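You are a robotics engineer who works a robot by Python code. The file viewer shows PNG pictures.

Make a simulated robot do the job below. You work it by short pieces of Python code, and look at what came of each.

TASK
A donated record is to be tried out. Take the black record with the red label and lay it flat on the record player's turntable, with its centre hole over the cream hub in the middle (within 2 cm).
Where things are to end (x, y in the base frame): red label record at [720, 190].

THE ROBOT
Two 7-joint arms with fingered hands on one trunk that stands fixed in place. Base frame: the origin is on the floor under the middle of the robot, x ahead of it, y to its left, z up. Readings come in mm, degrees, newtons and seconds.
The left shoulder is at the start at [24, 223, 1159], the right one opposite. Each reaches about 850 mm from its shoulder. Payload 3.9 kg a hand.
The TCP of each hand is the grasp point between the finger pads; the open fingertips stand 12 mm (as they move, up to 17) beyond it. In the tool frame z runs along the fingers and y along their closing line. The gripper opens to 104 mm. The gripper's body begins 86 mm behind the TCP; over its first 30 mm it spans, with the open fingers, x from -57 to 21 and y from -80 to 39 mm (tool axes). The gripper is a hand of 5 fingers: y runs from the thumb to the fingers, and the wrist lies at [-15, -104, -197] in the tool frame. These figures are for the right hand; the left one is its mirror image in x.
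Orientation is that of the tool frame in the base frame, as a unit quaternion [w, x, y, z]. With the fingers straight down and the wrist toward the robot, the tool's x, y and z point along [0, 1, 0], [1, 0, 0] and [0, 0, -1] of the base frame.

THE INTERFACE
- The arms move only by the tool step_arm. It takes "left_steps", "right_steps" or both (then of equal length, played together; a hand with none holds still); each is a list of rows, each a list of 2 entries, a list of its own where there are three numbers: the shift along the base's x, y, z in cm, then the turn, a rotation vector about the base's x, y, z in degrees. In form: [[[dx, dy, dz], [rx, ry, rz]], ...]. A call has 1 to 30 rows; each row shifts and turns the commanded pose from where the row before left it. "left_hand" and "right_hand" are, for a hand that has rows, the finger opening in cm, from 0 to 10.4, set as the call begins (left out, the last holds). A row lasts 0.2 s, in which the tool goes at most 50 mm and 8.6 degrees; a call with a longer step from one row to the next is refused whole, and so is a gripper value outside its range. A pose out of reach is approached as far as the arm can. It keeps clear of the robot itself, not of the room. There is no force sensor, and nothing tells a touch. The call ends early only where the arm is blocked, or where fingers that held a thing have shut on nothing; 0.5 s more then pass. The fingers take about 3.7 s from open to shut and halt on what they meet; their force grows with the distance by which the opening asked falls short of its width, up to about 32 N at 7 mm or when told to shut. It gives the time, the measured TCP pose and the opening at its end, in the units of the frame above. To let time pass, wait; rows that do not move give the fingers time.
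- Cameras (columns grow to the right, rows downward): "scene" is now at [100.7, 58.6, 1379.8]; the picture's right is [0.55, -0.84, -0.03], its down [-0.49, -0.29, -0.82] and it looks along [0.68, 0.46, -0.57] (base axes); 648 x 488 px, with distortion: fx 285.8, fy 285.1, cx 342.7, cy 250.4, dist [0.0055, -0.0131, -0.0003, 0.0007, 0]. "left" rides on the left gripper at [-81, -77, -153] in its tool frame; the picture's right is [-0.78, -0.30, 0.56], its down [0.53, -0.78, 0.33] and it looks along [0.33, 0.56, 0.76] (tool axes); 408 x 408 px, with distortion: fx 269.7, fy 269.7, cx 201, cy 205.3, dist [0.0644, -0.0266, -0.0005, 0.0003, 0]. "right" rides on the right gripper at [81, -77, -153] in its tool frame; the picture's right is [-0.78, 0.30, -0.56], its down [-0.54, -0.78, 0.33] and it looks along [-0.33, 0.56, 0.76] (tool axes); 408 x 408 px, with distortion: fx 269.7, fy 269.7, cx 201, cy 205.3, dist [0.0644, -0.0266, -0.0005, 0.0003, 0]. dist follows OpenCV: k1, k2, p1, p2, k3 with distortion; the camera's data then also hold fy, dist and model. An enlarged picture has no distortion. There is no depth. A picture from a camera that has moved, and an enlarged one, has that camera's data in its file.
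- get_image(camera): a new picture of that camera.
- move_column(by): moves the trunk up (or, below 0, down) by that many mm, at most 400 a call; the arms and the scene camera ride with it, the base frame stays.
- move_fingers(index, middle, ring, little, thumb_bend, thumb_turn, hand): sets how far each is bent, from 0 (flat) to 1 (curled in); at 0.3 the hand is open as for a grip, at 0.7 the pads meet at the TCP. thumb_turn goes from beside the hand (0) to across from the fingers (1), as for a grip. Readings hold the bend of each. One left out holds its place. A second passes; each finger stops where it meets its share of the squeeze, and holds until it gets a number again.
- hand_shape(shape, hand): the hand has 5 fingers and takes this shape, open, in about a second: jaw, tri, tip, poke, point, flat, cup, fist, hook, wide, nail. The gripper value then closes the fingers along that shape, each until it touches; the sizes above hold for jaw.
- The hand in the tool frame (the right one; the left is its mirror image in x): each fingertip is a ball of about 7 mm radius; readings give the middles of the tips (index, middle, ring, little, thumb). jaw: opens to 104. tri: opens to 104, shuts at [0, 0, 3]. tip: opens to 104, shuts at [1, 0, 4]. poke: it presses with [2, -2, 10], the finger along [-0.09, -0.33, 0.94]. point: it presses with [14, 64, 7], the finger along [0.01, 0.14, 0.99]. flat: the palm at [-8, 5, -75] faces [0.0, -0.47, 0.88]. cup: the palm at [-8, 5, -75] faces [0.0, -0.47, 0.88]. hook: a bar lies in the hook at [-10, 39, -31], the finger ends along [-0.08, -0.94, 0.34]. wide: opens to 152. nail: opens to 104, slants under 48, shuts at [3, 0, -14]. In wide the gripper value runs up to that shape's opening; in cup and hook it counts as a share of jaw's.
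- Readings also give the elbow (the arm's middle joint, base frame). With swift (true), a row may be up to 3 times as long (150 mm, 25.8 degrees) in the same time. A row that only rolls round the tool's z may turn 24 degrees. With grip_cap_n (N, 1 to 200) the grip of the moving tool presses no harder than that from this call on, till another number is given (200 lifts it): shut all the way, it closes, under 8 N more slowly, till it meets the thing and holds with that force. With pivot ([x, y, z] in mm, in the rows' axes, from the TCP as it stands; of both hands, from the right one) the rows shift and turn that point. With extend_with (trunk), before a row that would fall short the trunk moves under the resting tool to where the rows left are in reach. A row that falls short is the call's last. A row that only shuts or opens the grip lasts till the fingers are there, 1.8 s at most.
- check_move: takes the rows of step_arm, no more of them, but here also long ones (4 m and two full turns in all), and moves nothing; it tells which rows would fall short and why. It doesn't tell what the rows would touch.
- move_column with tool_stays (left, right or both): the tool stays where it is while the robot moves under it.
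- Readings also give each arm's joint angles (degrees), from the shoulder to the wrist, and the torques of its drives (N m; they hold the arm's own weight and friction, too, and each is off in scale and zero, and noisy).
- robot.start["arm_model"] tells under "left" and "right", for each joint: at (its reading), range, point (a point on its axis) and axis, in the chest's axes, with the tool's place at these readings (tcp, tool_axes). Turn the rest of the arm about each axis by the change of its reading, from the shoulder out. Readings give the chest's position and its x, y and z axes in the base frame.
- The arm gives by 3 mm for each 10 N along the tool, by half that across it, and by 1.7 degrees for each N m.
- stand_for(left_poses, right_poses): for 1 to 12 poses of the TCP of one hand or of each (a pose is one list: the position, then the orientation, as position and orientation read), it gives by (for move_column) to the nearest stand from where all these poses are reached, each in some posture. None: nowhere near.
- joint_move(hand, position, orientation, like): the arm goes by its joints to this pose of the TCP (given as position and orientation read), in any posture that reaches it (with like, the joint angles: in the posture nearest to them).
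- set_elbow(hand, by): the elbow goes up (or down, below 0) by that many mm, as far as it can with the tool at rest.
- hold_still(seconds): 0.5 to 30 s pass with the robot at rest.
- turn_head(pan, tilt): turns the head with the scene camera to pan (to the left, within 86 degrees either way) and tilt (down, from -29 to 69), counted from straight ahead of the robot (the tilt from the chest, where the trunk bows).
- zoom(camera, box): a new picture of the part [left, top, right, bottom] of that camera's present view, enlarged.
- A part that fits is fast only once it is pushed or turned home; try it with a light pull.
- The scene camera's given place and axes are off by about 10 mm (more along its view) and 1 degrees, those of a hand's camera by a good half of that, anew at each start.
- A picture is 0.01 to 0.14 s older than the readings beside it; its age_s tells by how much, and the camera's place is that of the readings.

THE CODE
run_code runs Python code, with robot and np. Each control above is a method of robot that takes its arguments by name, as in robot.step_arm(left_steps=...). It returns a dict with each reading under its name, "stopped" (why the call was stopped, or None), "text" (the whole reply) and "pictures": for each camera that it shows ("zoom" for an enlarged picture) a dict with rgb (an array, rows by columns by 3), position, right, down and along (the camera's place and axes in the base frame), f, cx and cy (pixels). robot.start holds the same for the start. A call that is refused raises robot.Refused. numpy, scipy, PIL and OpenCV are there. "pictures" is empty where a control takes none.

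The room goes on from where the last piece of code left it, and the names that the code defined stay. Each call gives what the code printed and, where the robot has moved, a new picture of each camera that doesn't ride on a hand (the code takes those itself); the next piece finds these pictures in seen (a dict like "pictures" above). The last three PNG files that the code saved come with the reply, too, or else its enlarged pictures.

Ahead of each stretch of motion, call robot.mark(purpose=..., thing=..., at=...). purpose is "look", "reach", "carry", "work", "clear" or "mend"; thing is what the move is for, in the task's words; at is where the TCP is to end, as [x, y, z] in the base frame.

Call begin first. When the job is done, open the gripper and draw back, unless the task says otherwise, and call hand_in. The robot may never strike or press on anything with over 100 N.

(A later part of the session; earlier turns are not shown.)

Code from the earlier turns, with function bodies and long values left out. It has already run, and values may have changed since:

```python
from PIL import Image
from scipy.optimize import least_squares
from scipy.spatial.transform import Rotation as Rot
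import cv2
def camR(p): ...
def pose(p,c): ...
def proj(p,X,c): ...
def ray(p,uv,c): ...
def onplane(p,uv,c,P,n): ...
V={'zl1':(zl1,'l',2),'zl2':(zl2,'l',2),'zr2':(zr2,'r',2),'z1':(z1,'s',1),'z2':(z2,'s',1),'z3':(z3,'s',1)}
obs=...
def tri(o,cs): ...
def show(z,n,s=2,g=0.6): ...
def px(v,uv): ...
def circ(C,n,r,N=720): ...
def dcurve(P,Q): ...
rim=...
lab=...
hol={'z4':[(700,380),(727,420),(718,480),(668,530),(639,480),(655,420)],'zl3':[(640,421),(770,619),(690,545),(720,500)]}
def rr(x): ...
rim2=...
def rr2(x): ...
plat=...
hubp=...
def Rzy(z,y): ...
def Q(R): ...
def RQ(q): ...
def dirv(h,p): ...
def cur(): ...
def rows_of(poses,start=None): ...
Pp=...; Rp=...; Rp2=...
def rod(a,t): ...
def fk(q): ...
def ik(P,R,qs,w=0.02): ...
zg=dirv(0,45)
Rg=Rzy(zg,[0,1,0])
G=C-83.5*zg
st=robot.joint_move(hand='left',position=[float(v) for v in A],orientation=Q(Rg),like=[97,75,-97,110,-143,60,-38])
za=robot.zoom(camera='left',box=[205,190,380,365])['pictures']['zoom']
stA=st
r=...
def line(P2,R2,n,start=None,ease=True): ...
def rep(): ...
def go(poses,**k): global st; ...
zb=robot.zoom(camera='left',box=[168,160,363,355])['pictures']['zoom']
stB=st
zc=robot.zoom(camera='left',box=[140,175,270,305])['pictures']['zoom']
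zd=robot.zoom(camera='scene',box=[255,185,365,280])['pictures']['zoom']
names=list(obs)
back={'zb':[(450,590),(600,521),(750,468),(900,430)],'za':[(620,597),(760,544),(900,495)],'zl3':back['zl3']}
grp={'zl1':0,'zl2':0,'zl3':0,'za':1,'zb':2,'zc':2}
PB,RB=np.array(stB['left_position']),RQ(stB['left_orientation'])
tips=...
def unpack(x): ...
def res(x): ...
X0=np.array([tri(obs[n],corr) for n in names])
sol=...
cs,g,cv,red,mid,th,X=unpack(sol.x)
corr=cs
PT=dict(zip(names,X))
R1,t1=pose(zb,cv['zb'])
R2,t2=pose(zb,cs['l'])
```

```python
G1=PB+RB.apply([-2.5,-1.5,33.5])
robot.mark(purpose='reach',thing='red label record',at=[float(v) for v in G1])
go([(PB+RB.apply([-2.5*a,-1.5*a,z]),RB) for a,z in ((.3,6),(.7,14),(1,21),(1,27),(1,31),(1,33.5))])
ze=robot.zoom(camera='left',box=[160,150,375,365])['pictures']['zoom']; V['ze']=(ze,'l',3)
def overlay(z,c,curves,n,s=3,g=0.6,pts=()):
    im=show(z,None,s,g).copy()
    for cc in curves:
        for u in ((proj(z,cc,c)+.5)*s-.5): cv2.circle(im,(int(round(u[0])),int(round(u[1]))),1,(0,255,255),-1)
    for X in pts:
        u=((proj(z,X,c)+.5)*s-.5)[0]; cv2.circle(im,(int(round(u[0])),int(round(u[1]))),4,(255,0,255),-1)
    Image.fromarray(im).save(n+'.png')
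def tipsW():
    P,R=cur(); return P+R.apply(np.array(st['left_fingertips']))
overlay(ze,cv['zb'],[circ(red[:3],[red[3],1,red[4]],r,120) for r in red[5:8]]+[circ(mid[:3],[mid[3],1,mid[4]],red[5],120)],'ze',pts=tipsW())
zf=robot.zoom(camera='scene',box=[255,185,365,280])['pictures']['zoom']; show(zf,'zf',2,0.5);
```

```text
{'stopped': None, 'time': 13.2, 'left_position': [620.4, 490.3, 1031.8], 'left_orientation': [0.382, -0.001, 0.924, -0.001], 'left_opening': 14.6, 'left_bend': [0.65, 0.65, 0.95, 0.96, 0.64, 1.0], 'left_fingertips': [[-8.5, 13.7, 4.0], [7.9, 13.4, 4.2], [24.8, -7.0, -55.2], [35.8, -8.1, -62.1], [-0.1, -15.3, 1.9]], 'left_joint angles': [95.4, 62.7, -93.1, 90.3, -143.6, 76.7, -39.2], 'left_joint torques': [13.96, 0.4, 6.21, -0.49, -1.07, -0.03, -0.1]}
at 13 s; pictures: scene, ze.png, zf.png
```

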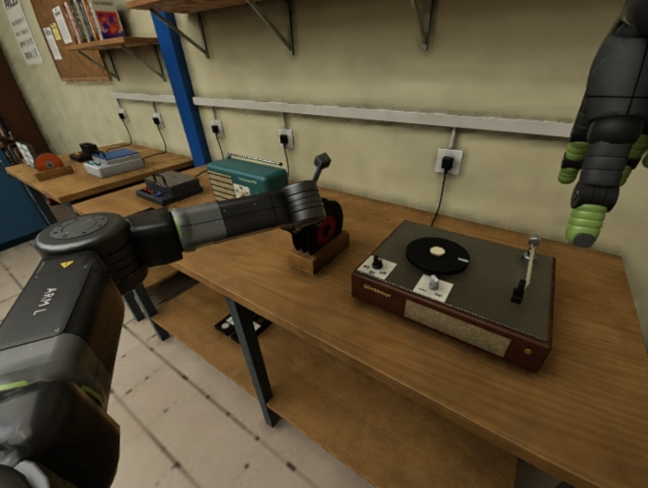

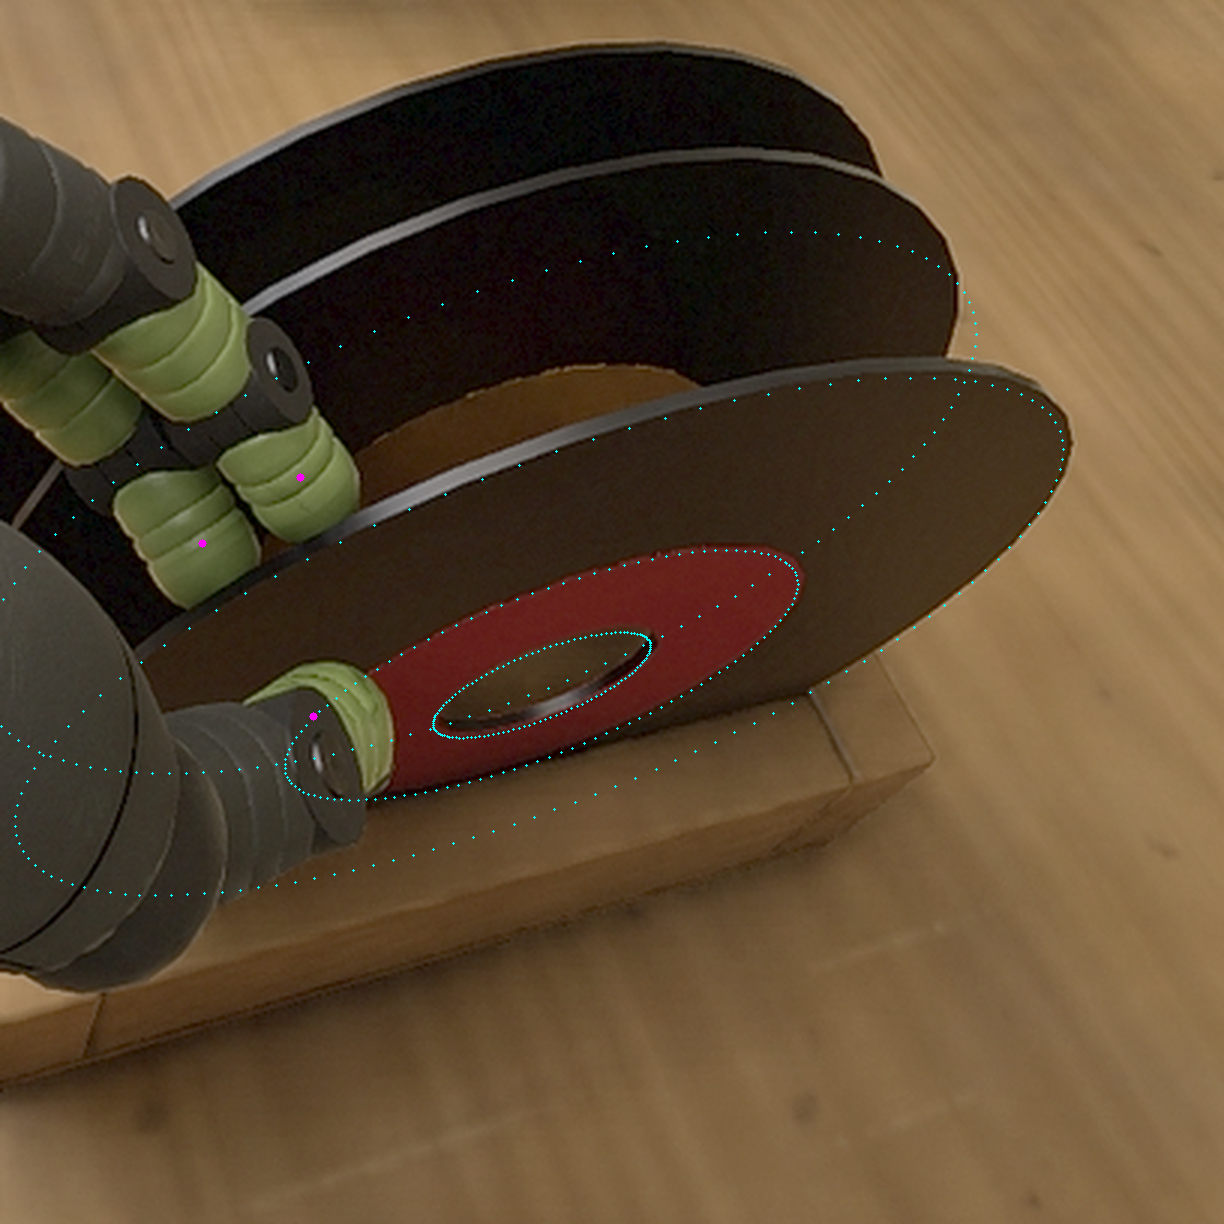

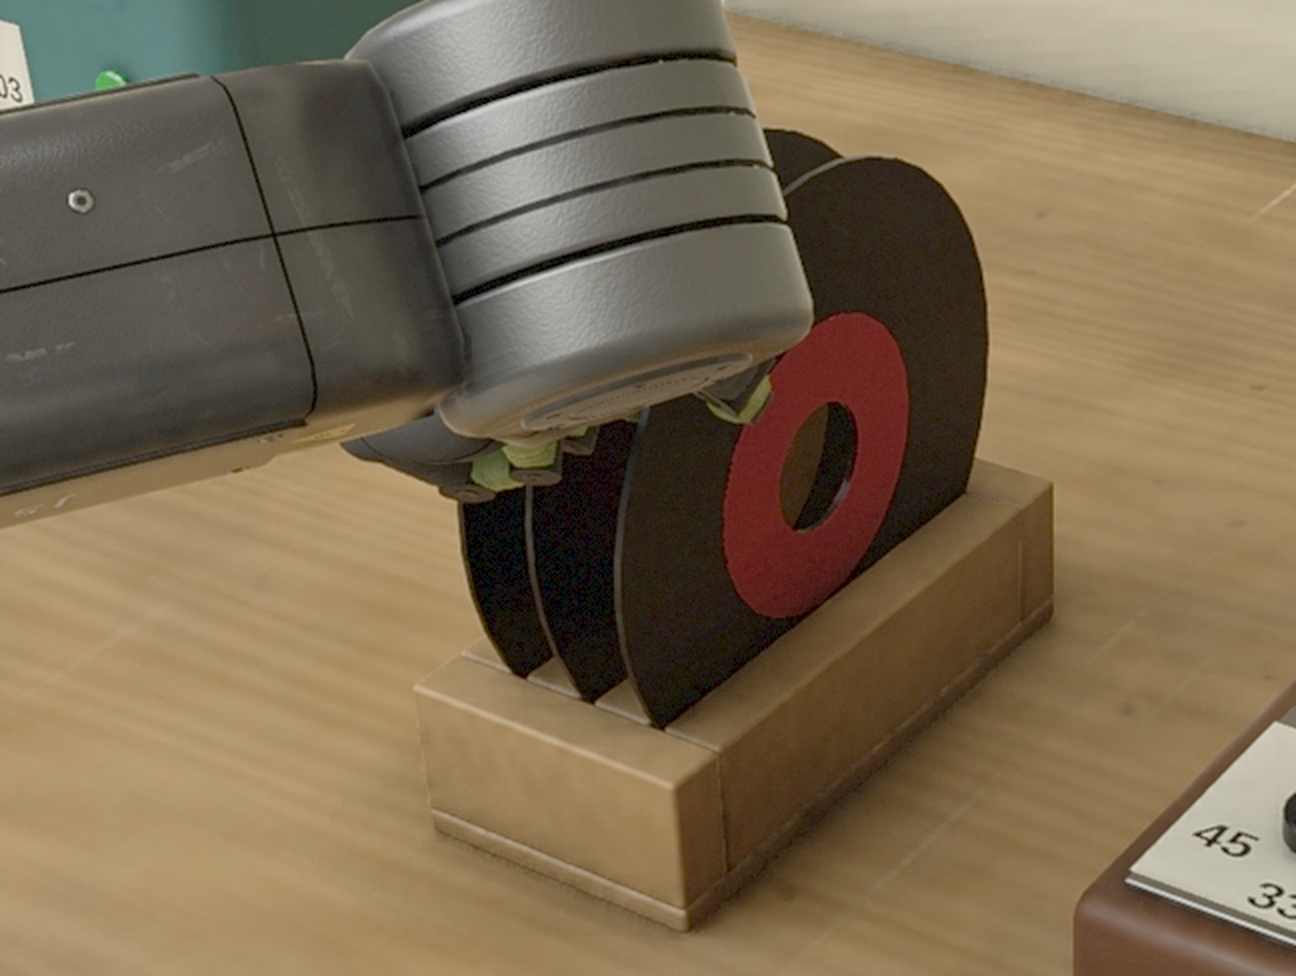

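```python
def fitrec(views,C0,n0,scale=1.0,fixn=False):
    n0=np.array(n0,float);n0/=np.linalg.norm(n0); a=np.cross(n0,[1,0,0]);a/=np.linalg.norm(a);b=np.cross(n0,a)
    def f(x):
        n=n0+x[3]*a+x[4]*b; r=[]
        for v,c,d in views:
            for k,R_ in (('rim',red[5]),('lab',red[6]),('hol',red[7])):
                if k in d: r+=list(dcurve(px(v,d[k]),proj(V[v][0],circ(x[:3],n,R_*scale,360),c)))
        if fixn: r+=[x[3]*300,x[4]*300]
        return np.array(r)
    s=least_squares(f,np.r_[C0,0,0],loss='soft_l1',x_scale='jac'); n=n0+s.x[3]*a+s.x[4]*b
    return s.x[:3],n/np.linalg.norm(n),np.std(s.fun)
d={'rim':[(200,628),(300,566),(450,493),(600,432),(750,392),(900,373),(1010,385),(1070,440),(1050,505),(980,580),(880,652)],'lab':[(400,662),(500,610),(620,563),(740,545),(803,575),(770,635),(680,700),(560,757),(430,790)],'hol':[(433,722),(460,738),(560,713),(654,648),(625,632),(520,660)]}
P,R=cur()
for sc in (1,1.009):
    Cc,n,e=fitrec([('ze',corr['l'],d)],red[:3],[red[3],1,red[4]],sc); ct=R.inv().apply(Cc-P); nt=R.inv().apply(n)
    print(Cc,ct,nt,e,'face y at TCP',ct@nt/nt[1],'rim z',ct[2]-red[5]*sc)
```

```text
[679.056 491.06  975.041] [-1.455  0.845 81.608] [-0.015  1.    -0.017] 0.7442694575847766 face y at TCP -0.5136087851119768 rim z -5.107593833527403
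[680.083 491.755 973.024] [-0.759  1.544 83.761] [-0.015  1.    -0.017] 0.744269435382572 face y at TCP 0.13812058473800815 rim z -3.7353644210410692
at 13 s; pictures: none, as the robot has not moved
```

```python
P,R=cur()
go([(P+[0,1,0],R),(P+[0,1.5,0],R),(P+[0,1.5,0],R),(P+[0,1.5,0],R)],left_hand=0,grip_cap_n=20)
zg1=robot.zoom(camera='left',box=[160,150,375,365])['pictures']['zoom']; V['zg1']=(zg1,'l',3)
overlay(zg1,cv['zb'],[circ(red[:3],[red[3],1,red[4]],r,120) for r in red[5:8]],'zg1',pts=tipsW())
```

```text
{'stopped': None, 'time': 15.0, 'left_position': [619.5, 492.0, 1032.6], 'left_orientation': [0.382, 0.0, 0.924, -0.001], 'left_opening': 0.0, 'left_bend': [0.71, 0.7, 0.99, 1.0, 0.71, 1.0], 'left_fingertips': [[-9.8, 5.0, 2.6], [5.8, 4.0, 4.8], [25.0, -7.0, -60.7], [36.3, -8.1, -66.3], [-0.8, -6.2, 2.7]], 'left_joint angles': [95.4, 62.9, -93.1, 90.1, -143.6, 76.5, -39.6], 'left_joint torques': [13.57, -0.89, 6.12, 0.01, -0.95, -0.14, -0.04]}
at 15 s; pictures: scene, zg1.png
```

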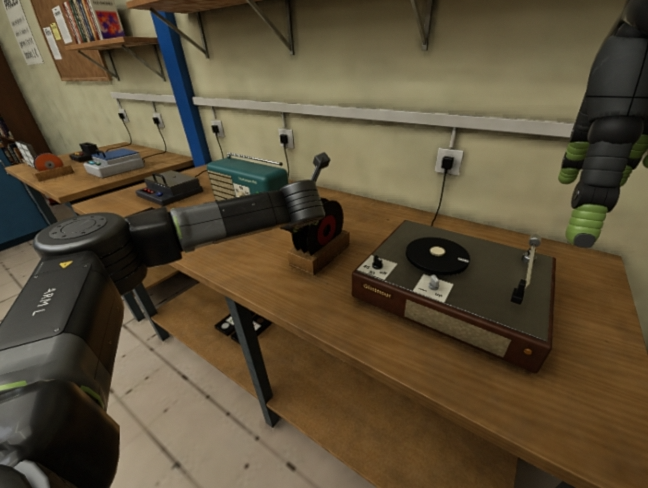

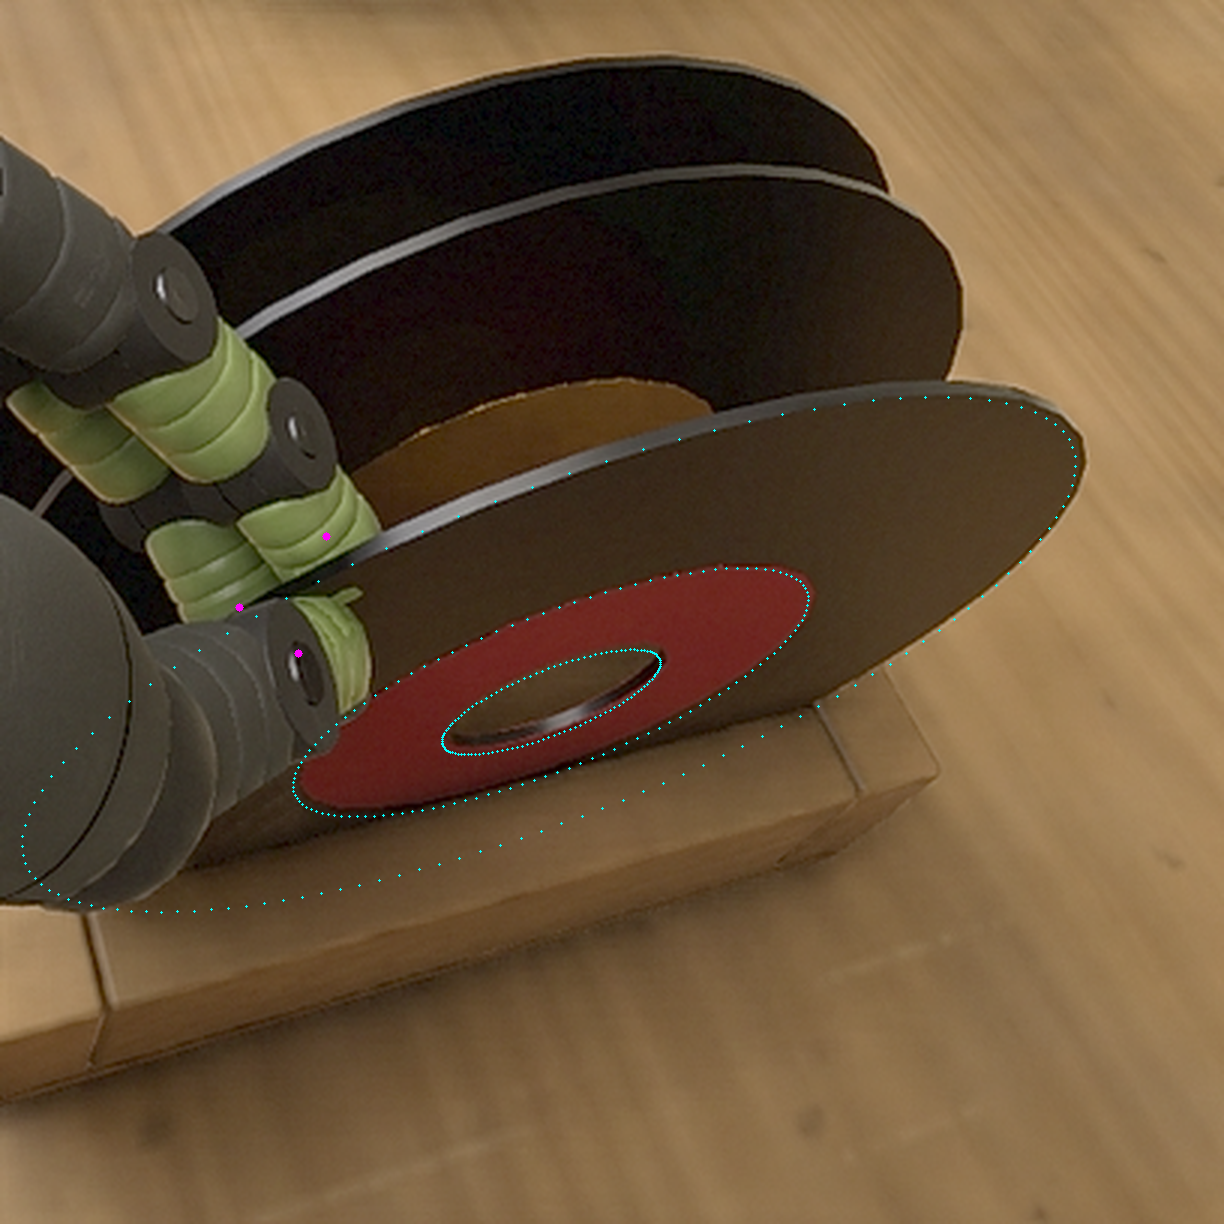

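```python
P,R=cur(); PG,RG=P,R
robot.mark(purpose='carry',thing='red label record',at=[643.,218.,1000.])
go([(P+[0,-0.01*z,z],R) for z in (2,6,12,19,26,30)])
zh=robot.zoom(camera='left',box=[160,150,375,365])['pictures']['zoom']; V['zh']=(zh,'l',3)
overlay(zh,cv['zb'],[circ(red[:3]+cur()[0]-PG,[red[3],1,red[4]],r,120) for r in red[5:8]],'zh',pts=tipsW())
zf=robot.zoom(camera='scene',box=[255,185,365,280])['pictures']['zoom']; show(zf,'zf',2,0.5);
```

```text
{'stopped': None, 'time': 16.6, 'left_position': [621.6, 491.2, 1061.1], 'left_orientation': [0.382, -0.001, 0.924, -0.001], 'left_opening': 0.0, 'left_bend': [0.71, 0.71, 1.0, 1.0, 0.7, 1.0], 'left_fingertips': [[-7.8, 4.8, 3.5], [6.7, 5.0, 3.3], [25.0, -4.3, -66.3], [37.2, -5.5, -69.9], [-0.8, -6.2, 2.7]], 'left_joint angles': [98.0, 62.6, -91.5, 89.8, -141.7, 78.7, -42.8], 'left_joint torques': [13.63, -0.93, 6.21, -0.28, -0.98, -0.21, -0.04]}
at 17 s; pictures: scene, zh.png, zf.png
```

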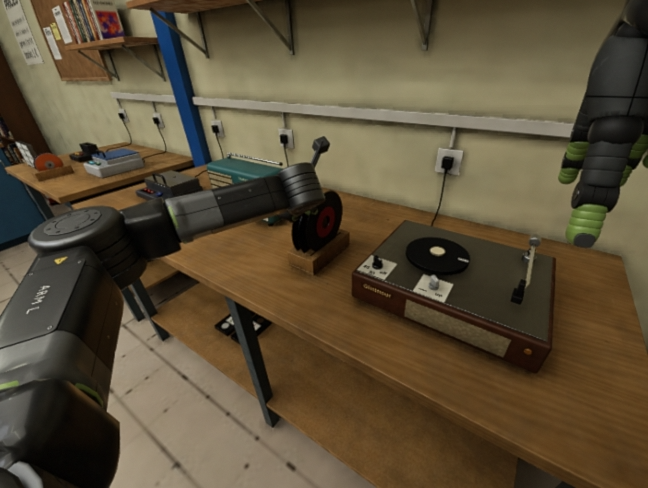

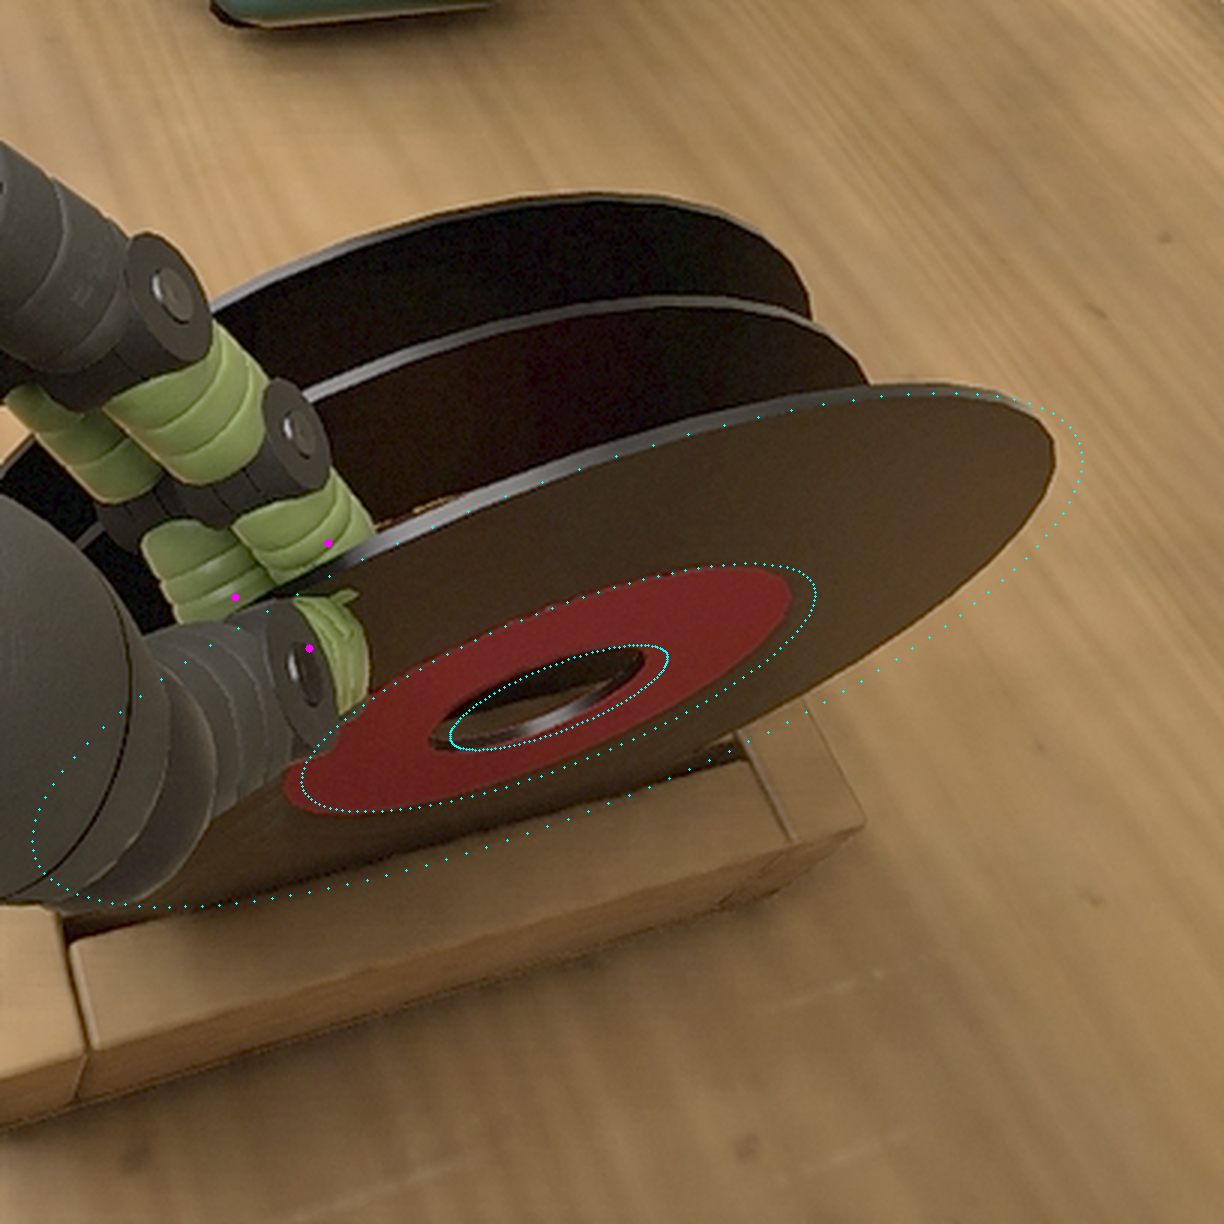

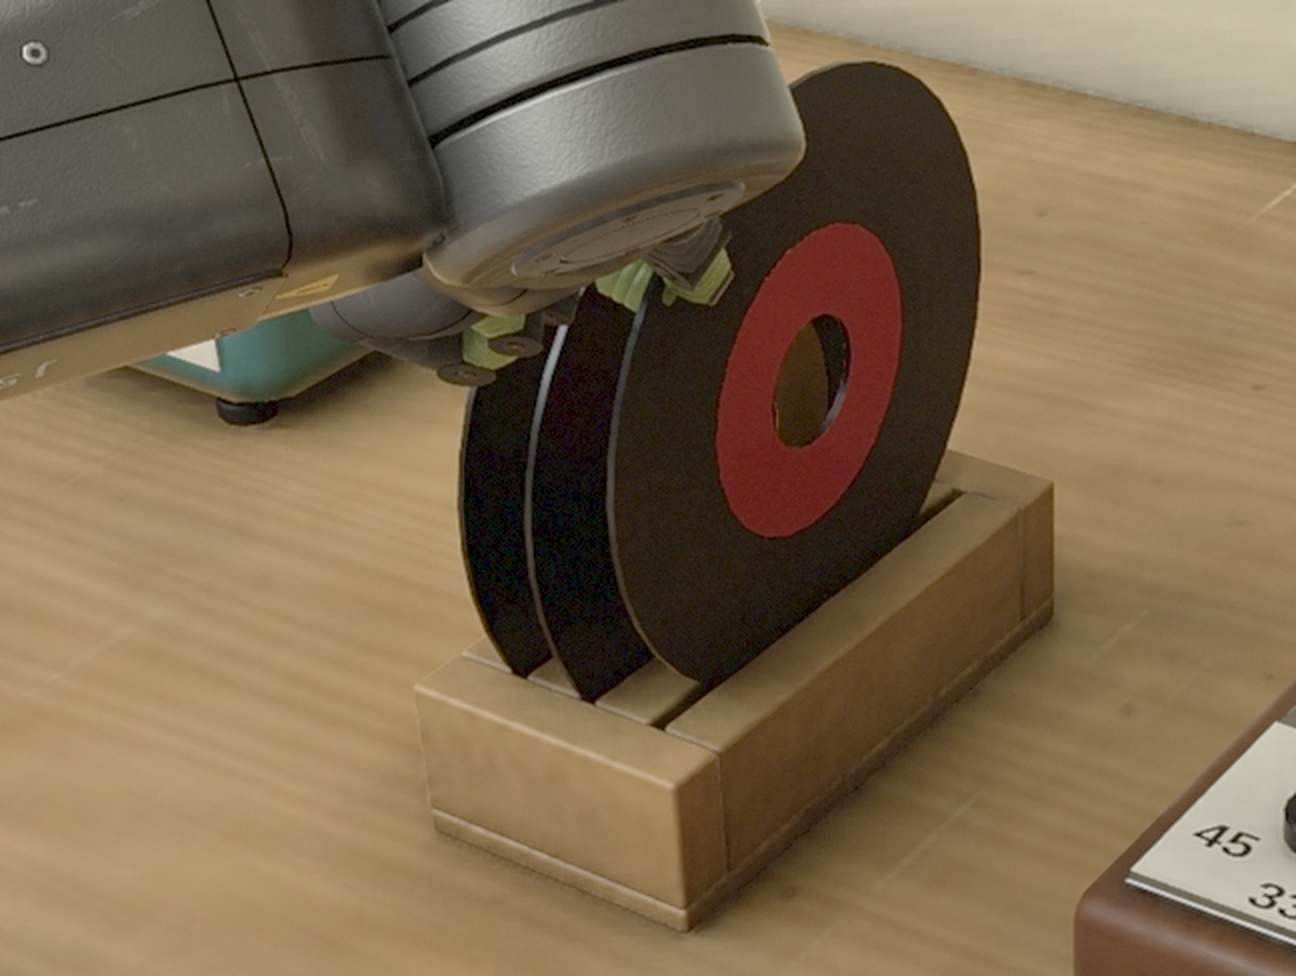

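```python
P,R=cur()
H=np.array([719.,189.,986.]); hd=-21
Rh=Rzy(dirv(hd,12),[0,0,-1]); Ph=H-82*dirv(hd,0); Ph[2]=1095
poses=[(P+[0,0,z],R) for z in (6,17,30)]
b=[P+[0,0,30],P+[0,-15,115],Ph+[-5,90,50],Ph]; rv=(Rh*R.inv()).as_rotvec(); N=17
for i in range(1,N+1):
    u=i/N; s=u+0.6*u*u*(1-u); sr=0.6*u+0.4*(3*u*u-2*u**3)
    poses.append(((1-s)**3*b[0]+3*s*(1-s)**2*b[1]+3*s*s*(1-s)*b[2]+s**3*b[3],Rot.from_rotvec(rv*sr)*R))
rows=rows_of(poses)
for (p,r),rw in zip(poses,rows):
    cc=circ(p+r.apply([4,0,82]),r.apply([0,1,0]),88,72)
    over=cc[cc[:,1]<345]; nb=cc[cc[:,1]>508]
    print(p.round(0),round(np.linalg.norm(rw[0]),1),round(np.linalg.norm(rw[1]),1),cc[:,2].min().round(),over[:,2].min().round() if len(over) else None,nb[:,2].min().round() if len(nb) else None)
t=robot.check_move(left_steps=rows)['text']; print(t)
if 'every row is in reach' in t:
    go(poses)
    L3=robot.get_image(camera='left')['pictures']['left']; V['L3']=(L3,'l',3); P,R=cur()
    overlay(L3,corr['l'],[circ(P+R.apply([3,-1,82]),R.apply([0,1,0]),r,120) for r in red[5:8]],'L3',pts=[PT[n] for n in names])
    zi=robot.zoom(camera='scene',box=[330,140,530,310])['pictures']['zoom']; show(zi,'zi',2,0.6); V['zi']=(zi,'s',2)
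```

```text
[ 622.  491. 1067.] 0.6 0.0 918.0 None None
[ 622.  491. 1078.] 1.1 0.0 929.0 None None
[ 622.  491. 1091.] 1.3 0.0 942.0 None None
[ 622.  487. 1105.] 1.5 3.4 957.0 None None
[ 622.  479. 1118.] 1.5 4.0 971.0 None None
[ 623.  467. 1128.] 1.5 4.6 983.0 None None
[ 624.  452. 1136.] 1.7 5.0 994.0 None None
[ 626.  435. 1141.] 1.9 5.4 1004.0 None None
[ 628.  414. 1144.] 2.1 5.7 1012.0 None None
[ 629.  392. 1144.] 2.2 5.9 1020.0 1020.0 None
[ 631.  369. 1143.] 2.3 6.1 1026.0 1026.0 None
[ 633.  346. 1139.] 2.4 6.1 1032.0 1032.0 None
[ 635.  323. 1135.] 2.3 6.1 1038.0 1038.0 None
[ 637.  302. 1129.] 2.2 5.9 1042.0 1042.0 None
[ 638.  282. 1123.] 2.1 5.7 1047.0 1047.0 None
[ 639.  264. 1116.] 1.9 5.4 1051.0 1051.0 None
[ 641.  249. 1110.] 1.7 5.0 1054.0 1054.0 None
[ 641.  236. 1104.] 1.4 4.6 1057.0 1057.0 None
[ 642.  226. 1099.] 1.1 4.0 1059.0 1059.0 None
[ 642.  218. 1095.] 0.9 3.4 1060.0 1060.0 None
every row is in reach
left fingertips at the last pose, as now bent (base frame): [[646.0, 225.0, 1090.0], [641.0, 211.0, 1090.0], [573.0, 218.0, 1113.0], [565.0, 208.0, 1116.0], [646.0, 217.0, 1101.0]]
{'stopped': None, 'time': 20.9, 'left_position': [641.6, 218.4, 1095.3], 'left_orientation': [0.358, -0.442, 0.639, -0.517], 'left_opening': 0.3, 'left_bend': [0.7, 0.71, 1.0, 1.0, 0.71, 1.0], 'left_fingertips': [[-8.5, 7.5, 3.3], [12.7, 4.4, 2.7], [25.0, -4.3, -66.3], [37.2, -5.5, -69.9], [-0.1, -5.8, 2.7]], 'left_joint angles': [87.5, 47.8, -67.8, 93.8, -109.0, 70.8, 24.0], 'left_joint torques': [15.13, 0.46, 6.35, 0.78, -0.37, -0.78, -0.09]}
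at 21 s; pictures: scene, L3.png, zi.png
```

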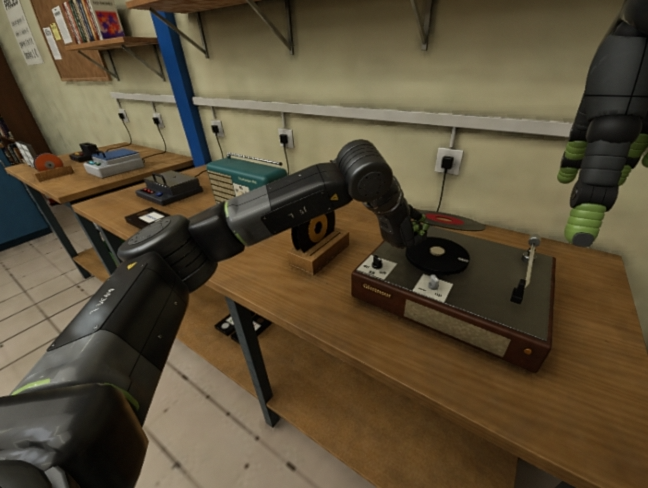

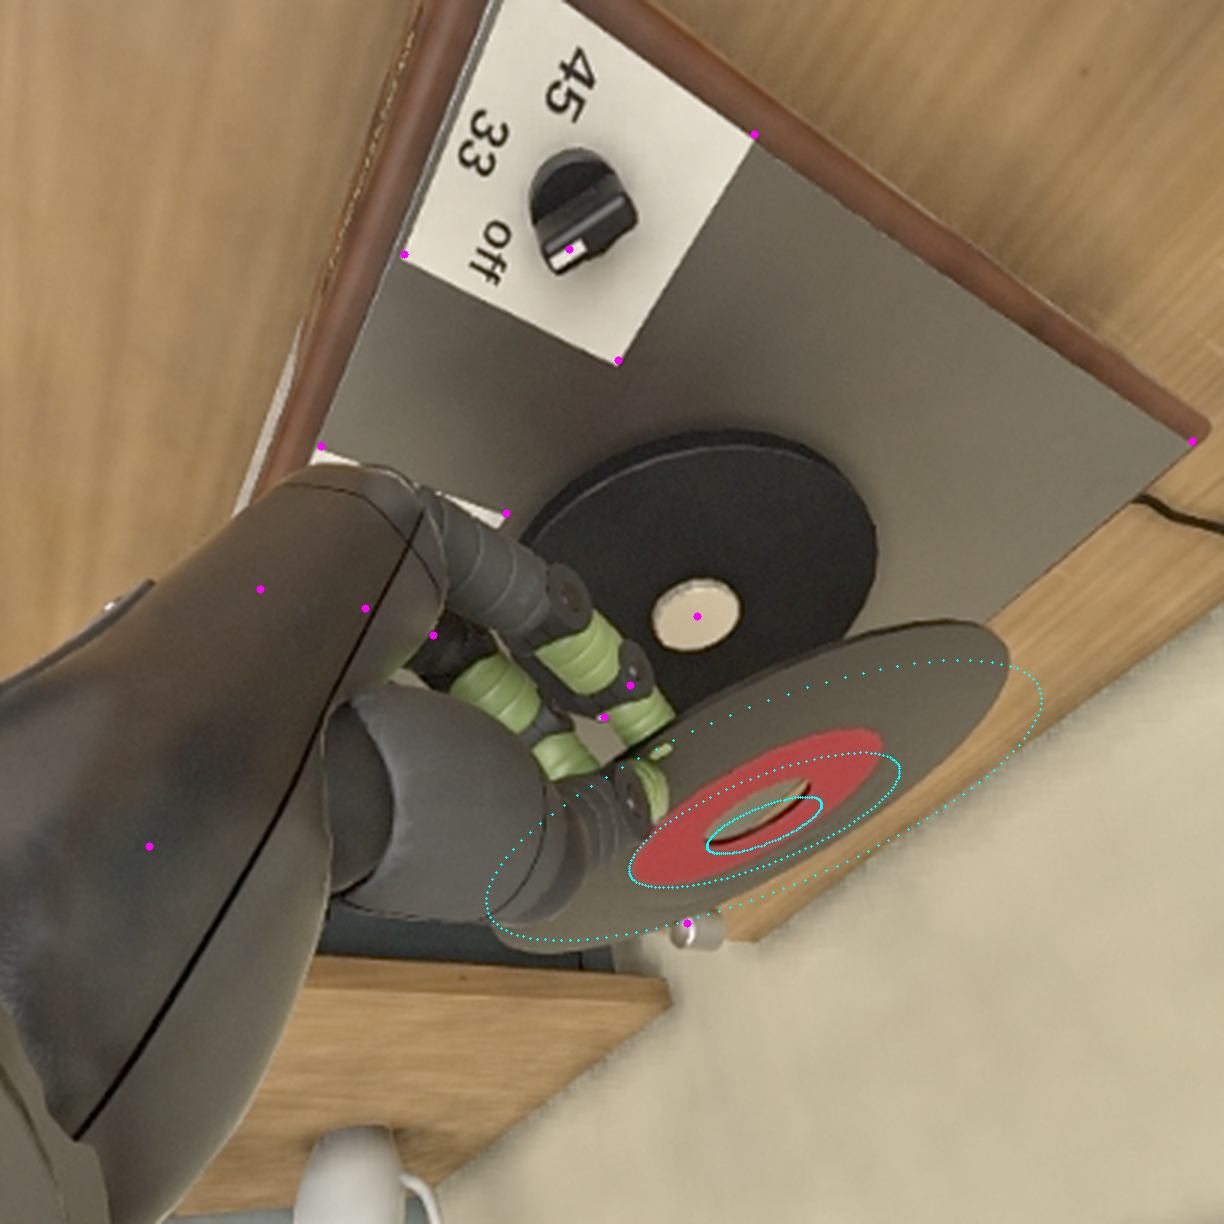

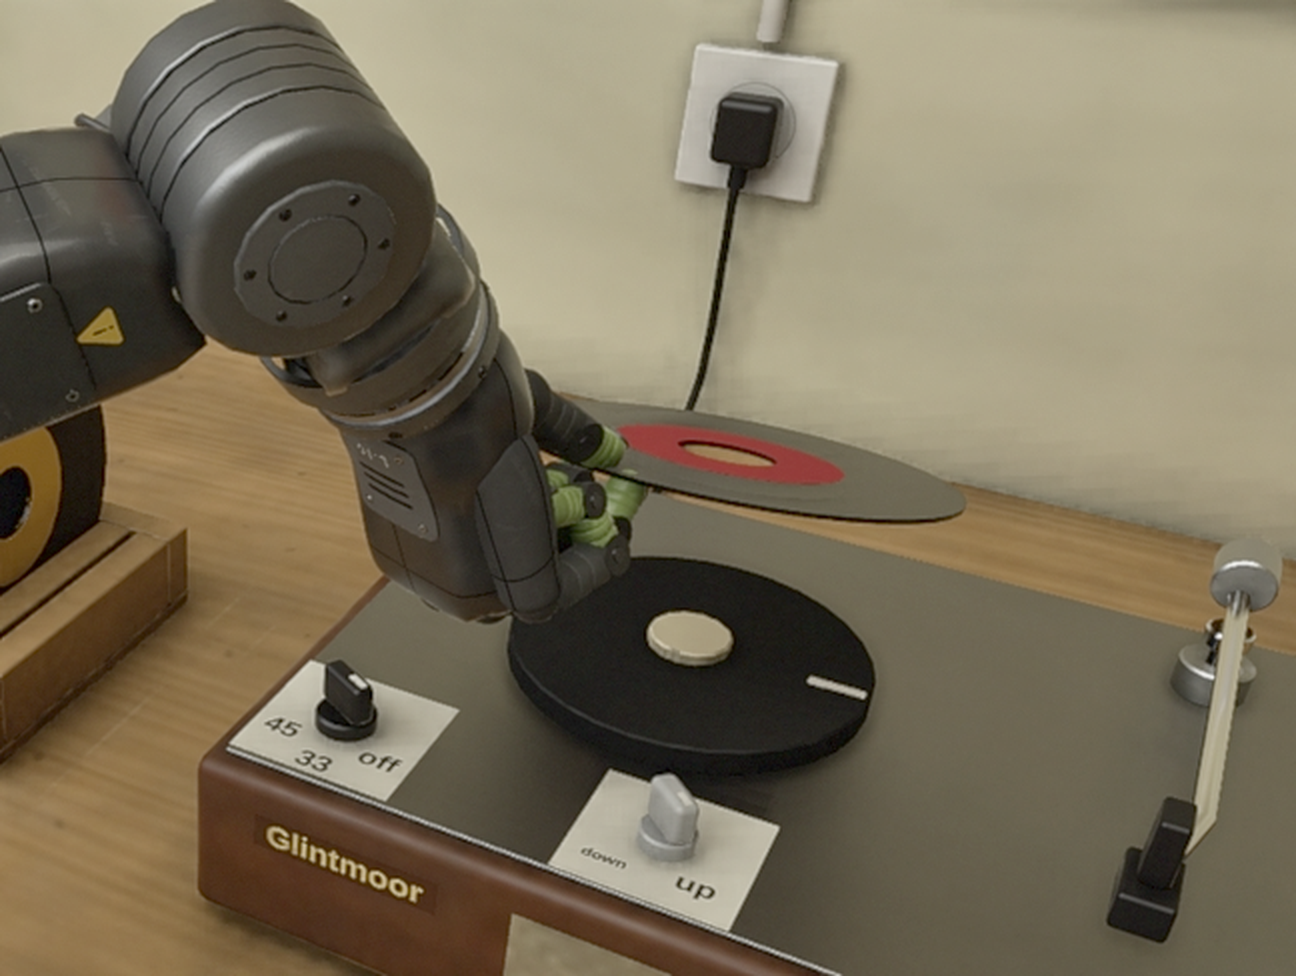

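```python
r=robot.zoom(camera='left',box=[155,125,355,325]); zj=r['pictures']['zoom']; V['zj']=(zj,'l',3); show(zj,'zj',3,0.7); print(r.get('time'),r.get('left_fingertips'),r['text'][:300])
r=robot.zoom(camera='right',box=[0,10,170,180]); zk=r['pictures']['zoom']; V['zk']=(zk,'r',3); overlay(zk,corr['r'],[],'zk',3,0.7,pts=[PT[n] for n in names]); print(r.get('time'),r.get('left_fingertips'))
```

```text
None None 2.06 times; it has an f, cx and cy of its own
None None
at 21 s; pictures: zj.png, zk.png
```

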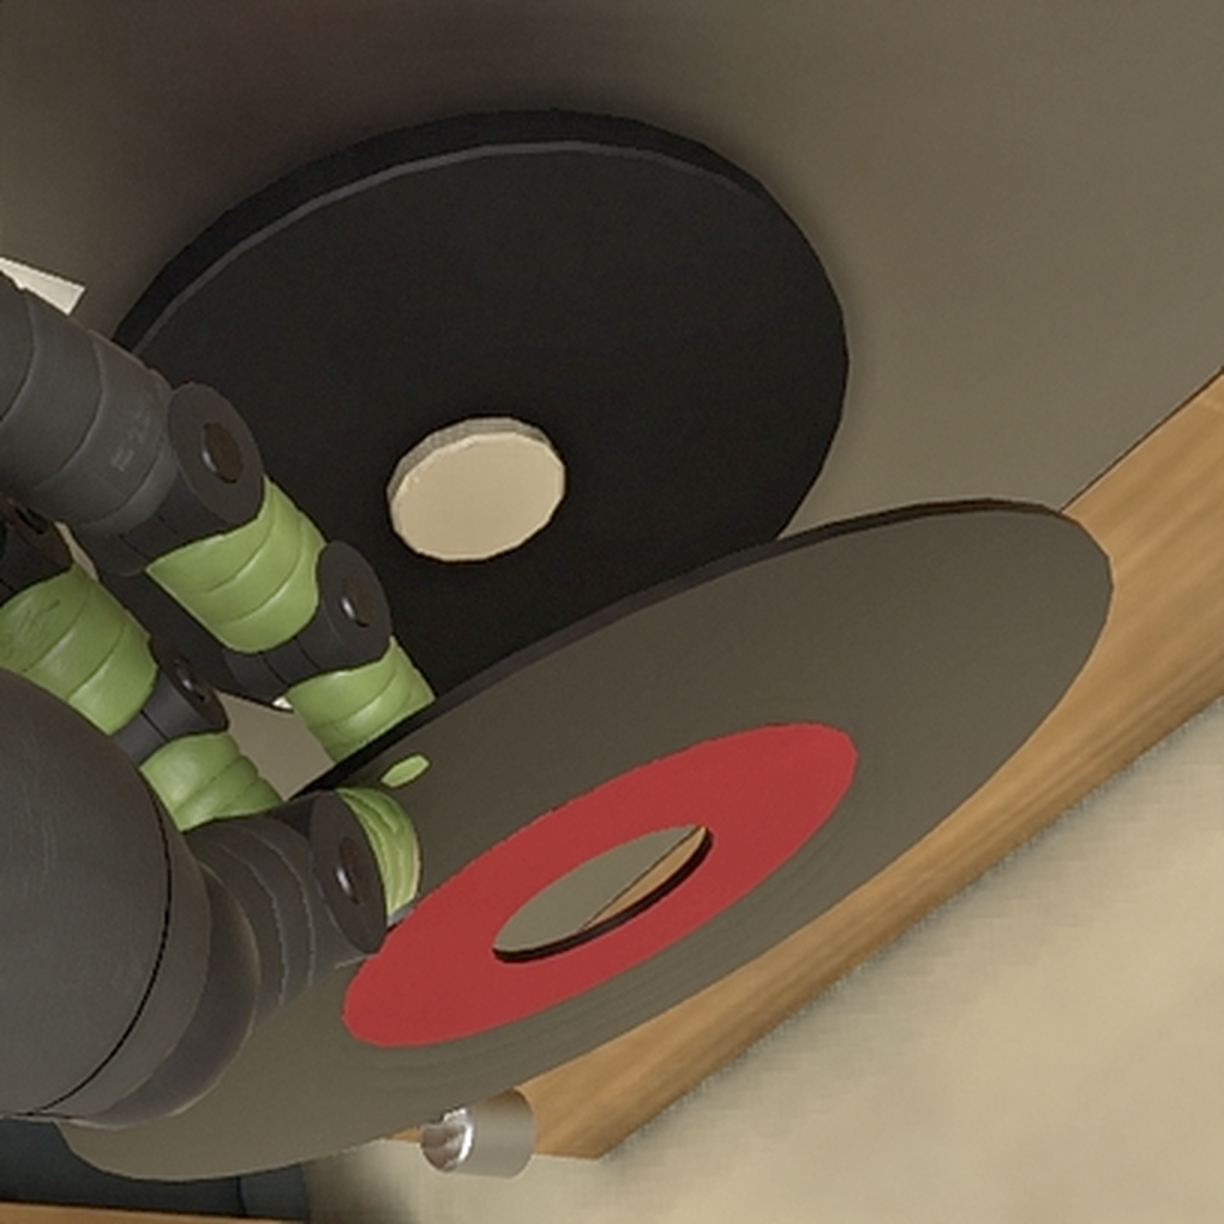

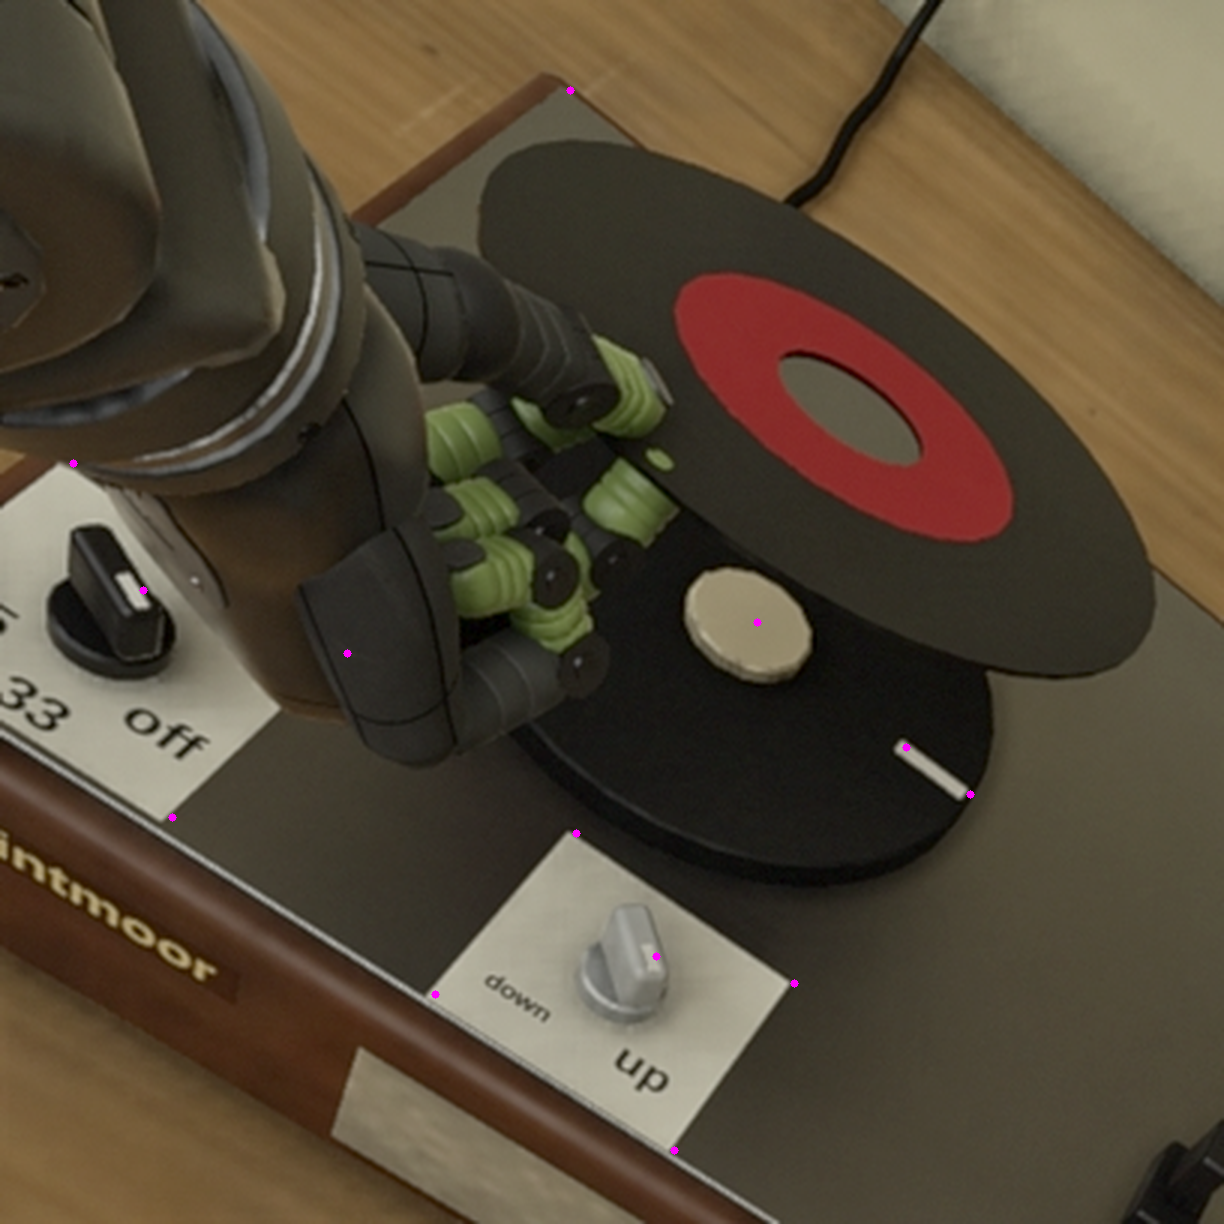

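```python
def pnp(v,o,c0,sig=(1.5,1.5,1.5,.15,.15,.15)):
    X=np.array([PT[n] for n in o]); U=px(v,list(o.values()))
    s=least_squares(lambda d:np.r_[((proj(V[v][0],X,c0+d)-U)/0.6).ravel(),d/np.array(sig)],np.zeros(6),loss='soft_l1'); print(v,s.x,np.std(s.fun)); return c0+s.x
ck=pnp('zk',{'hub':(749,619),'mi':(898,745),'mo':(964,794),'snr':(163,821),'cfl':(570,831),'cfr':(790,982),'cnl':(426,994),'cnr':(669,1152),'knob1':(132,591),'sfl':(58,463),'tfl':(562,86)},corr['r'])
ci=pnp('zi',{'hub':(690,634),'mi':(808,681),'mo':(865,693),'sfr':(459,710),'snr':(387,800),'cfl':(610,769),'cfr':(779,826),'cnl':(549,864),'cnr':(732,932),'knob1':(358,682),'sfl':(313,660),'snl':(228,746)},corr['s'])
cj=pnp('L3',{'hub':(697,617),'sfl':(756,138),'sfr':(617,365),'snr':(404,259),'cfl':(507,516),'cnl':(319,450),'tfl':(1194,443),'knob1':(568,255)},corr['l'])
dj={'rim':[(400,745),(500,682),(650,602),(800,545),(980,510),(1070,520),(1112,585),(1085,670),(980,785),(800,930),(620,1040),(450,1120),(300,1165),(170,1180),(80,1155)],'lab':[(342,1010),(390,1046),(520,1017),(680,936),(810,833),(857,760),(800,724),(680,752),(540,820),(420,903)],'hol':[(492,950),(520,963),(620,927),(713,843),(690,825),(590,862)]}
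dk={'rim':[(479,220),(505,158),(580,140),(700,163),(850,240),(1000,352),(1110,480),(1155,600),(1120,660),(1050,678),(900,638),(760,560),(650,470)],'lab':[(675,310),(730,273),(850,310),(960,400),(1013,500),(965,541),(850,507),(730,415)],'hol':[(778,368),(805,349),(880,385),(924,447),(895,465),(820,430)]}
di={'rim':[(620,402),(750,418),(880,455),(966,502),(900,521),(800,513),(680,490)],'lab':[(660,425),(760,436),(843,473),(800,484),(700,470)],'hol':[(678,445),(776,462),(730,442),(725,463)]}
P,R=cur(); PH,RH=P,R
for views in ([('zj',corr['l'],dj)],[('zj',cj,dj)],[('zj',cj,dj),('zk',ck,dk),('zi',ci,di)]):
    Cc,n,e=fitrec(views,P+R.apply([3,3,82]),R.apply([0,1,0])); ct=R.inv().apply(Cc-P); nt=R.inv().apply(n)
    print(Cc,n,ct,nt,e,'face y at TCP',ct@nt/nt[1]); 
    tt=np.array(st['left_fingertips'])[[0,1,4]]-ct; print('  tips depth',red[5]-np.linalg.norm(tt-np.outer(tt@nt,nt),axis=1),'off plane',tt@nt)
plat['zj']=[(150,340),(230,250),(350,182),(530,146),(680,158),(780,212),(845,330),(830,460)]
plat['zk']=[(540,735),(650,822),(800,868),(920,842),(980,780),(993,700)]
hubp['zj']=[(392,505),(425,455),(500,432),(555,452),(565,490),(530,540),(460,561),(410,545)]
cv['zj']=cj;cv['zk']=ck
for nm,dd,x0 in (('platter',plat,[719,189,980,75]),('hub',hubp,[719,189,986,18])):
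    s=least_squares(lambda x:np.concatenate([dcurve(px(v,p),proj(V[v][0],circ(x[:3],[0,0,1],x[3],240),cv[v])) for v,p in dd.items()]),x0);print(nm,s.x,np.std(s.fun))
    if nm=='hub': HUB=s.x
    else: PL=s.x
for nm,c,uv in (('platter bottom',PL,[(230,213),(400,128),(530,110),(650,120)]),('hub bottom',HUB,[(450,424),(495,416)])):
    s=least_squares(lambda x:dcurve(px('zj',uv),proj(zj,circ([c[0],c[1],x[0]],[0,0,1],c[3],240),cj)),[c[2]-8]);print(nm,s.x)
```

```text
zk [ 0.421 -0.705  1.338  0.103 -0.035 -0.166] 0.7896537778838749
zi [-0.094 -0.352  0.216  0.018 -0.023 -0.042] 0.8529232307782003
L3 [ 0.217 -1.437  0.369  0.029  0.047 -0.016] 0.5481394863990068
[ 715.235  187.566 1074.958] [-0.272 -0.011 -0.962] [ 2.918  3.268 82.265] [ 0.107  0.993 -0.044] 0.6345208132846931 face y at TCP -0.06453216195743383
  tips depth [7.079 6.745 6.791] off plane [ 6.46   5.673 -5.827]
[ 715.063  188.232 1073.798] [-0.272 -0.012 -0.962] [ 2.357  4.485 82.119] [ 0.107  0.993 -0.044] 0.6345958953715087 face y at TCP 1.095096621569356
  tips depth [7.272 6.753 6.9  ] off plane [ 5.306  4.524 -6.978]
[ 715.472  187.859 1073.646] [-0.268 -0.01  -0.963] [ 2.561  4.526 82.653] [ 0.105  0.994 -0.041] 0.783786900250099 face y at TCP 1.407739172847253
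  tips depth [6.698 6.231 6.384] off plane [ 5.03   4.192 -7.283]
platter [719.923 188.574 979.115  74.737] 1.0901793126569335
hub [718.64  188.899 986.5    17.318] 0.6641055686867434
platter bottom [969.604]
hub bottom [982.504]
at 21 s; pictures: none, as the robot has not moved
```

```python
ct=np.array([2.6,4.0,82.3]); nt=np.array([0.106,0.993,-0.043]); M=np.array([1.,0.75,3.])
Rrt=Rzy(ct-M,nt); HC=np.array([719.0,188.8])
def place(z,p,rad,off=(0,0)):
    Rt=Rzy(dirv(hd,p),[0,0,-1])*Rrt.inv(); Mw=np.r_[HC+off,z]-rad*dirv(hd,0); return Mw-Rt.apply(M),Rt
poses=[place(*a) for a in ((1088,14.5,80),(1076,14.5,79),(1062,14.5,78.5),(1048,15,78),(1037,15.5,78),(1028,16.5,78),(1021,18,78),(1015,20,78.3),(1010,22,78.6),(1006,24,78.8),(1003,26,79),(1001,27,79))]
robot.mark(purpose='carry',thing='red label record',at=[float(v) for v in place(985,38,79.4)[0]])
go(poses)
def looks(tag):
    global zj,zk,zi
    zj=robot.zoom(camera='left',box=[120,90,400,370])['pictures']['zoom']; V['zj']=(zj,'l',3); overlay(zj,corr['l'],[],'l'+tag,3,0.7,pts=[PT[n] for n in names if n!='hub'])
    zk=robot.zoom(camera='right',box=[20,40,160,180])['pictures']['zoom']; V['zk']=(zk,'r',3); overlay(zk,ck,[],'r'+tag,3,0.7,pts=[PT[n] for n in names if n!='hub'])
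    zi=robot.zoom(camera='scene',box=[350,205,490,310])['pictures']['zoom']; V['zi']=(zi,'s',2); overlay(zi,ci,[],'s'+tag,2,0.6,pts=[PT[n] for n in names if n!='hub'])
looks('1')
```

```text
{'stopped': None, 'time': 23.8, 'left_position': [643.2, 218.9, 1002.7], 'left_orientation': [0.331, -0.439, 0.719, -0.425], 'left_opening': 0.0, 'left_bend': [0.7, 0.7, 1.0, 1.0, 0.71, 1.0], 'left_fingertips': [[-9.5, 6.2, 3.6], [9.8, 5.9, 3.8], [25.0, -4.3, -66.3], [37.2, -5.5, -69.9], [-0.1, -5.8, 2.7]], 'left_joint angles': [85.8, 43.0, -75.4, 87.9, -110.6, 74.9, 19.7], 'left_joint torques': [15.47, 1.14, 5.73, 1.08, -0.44, -0.26, -0.02]}
at 24 s; pictures: scene, l1.png, r1.png, s1.png
```

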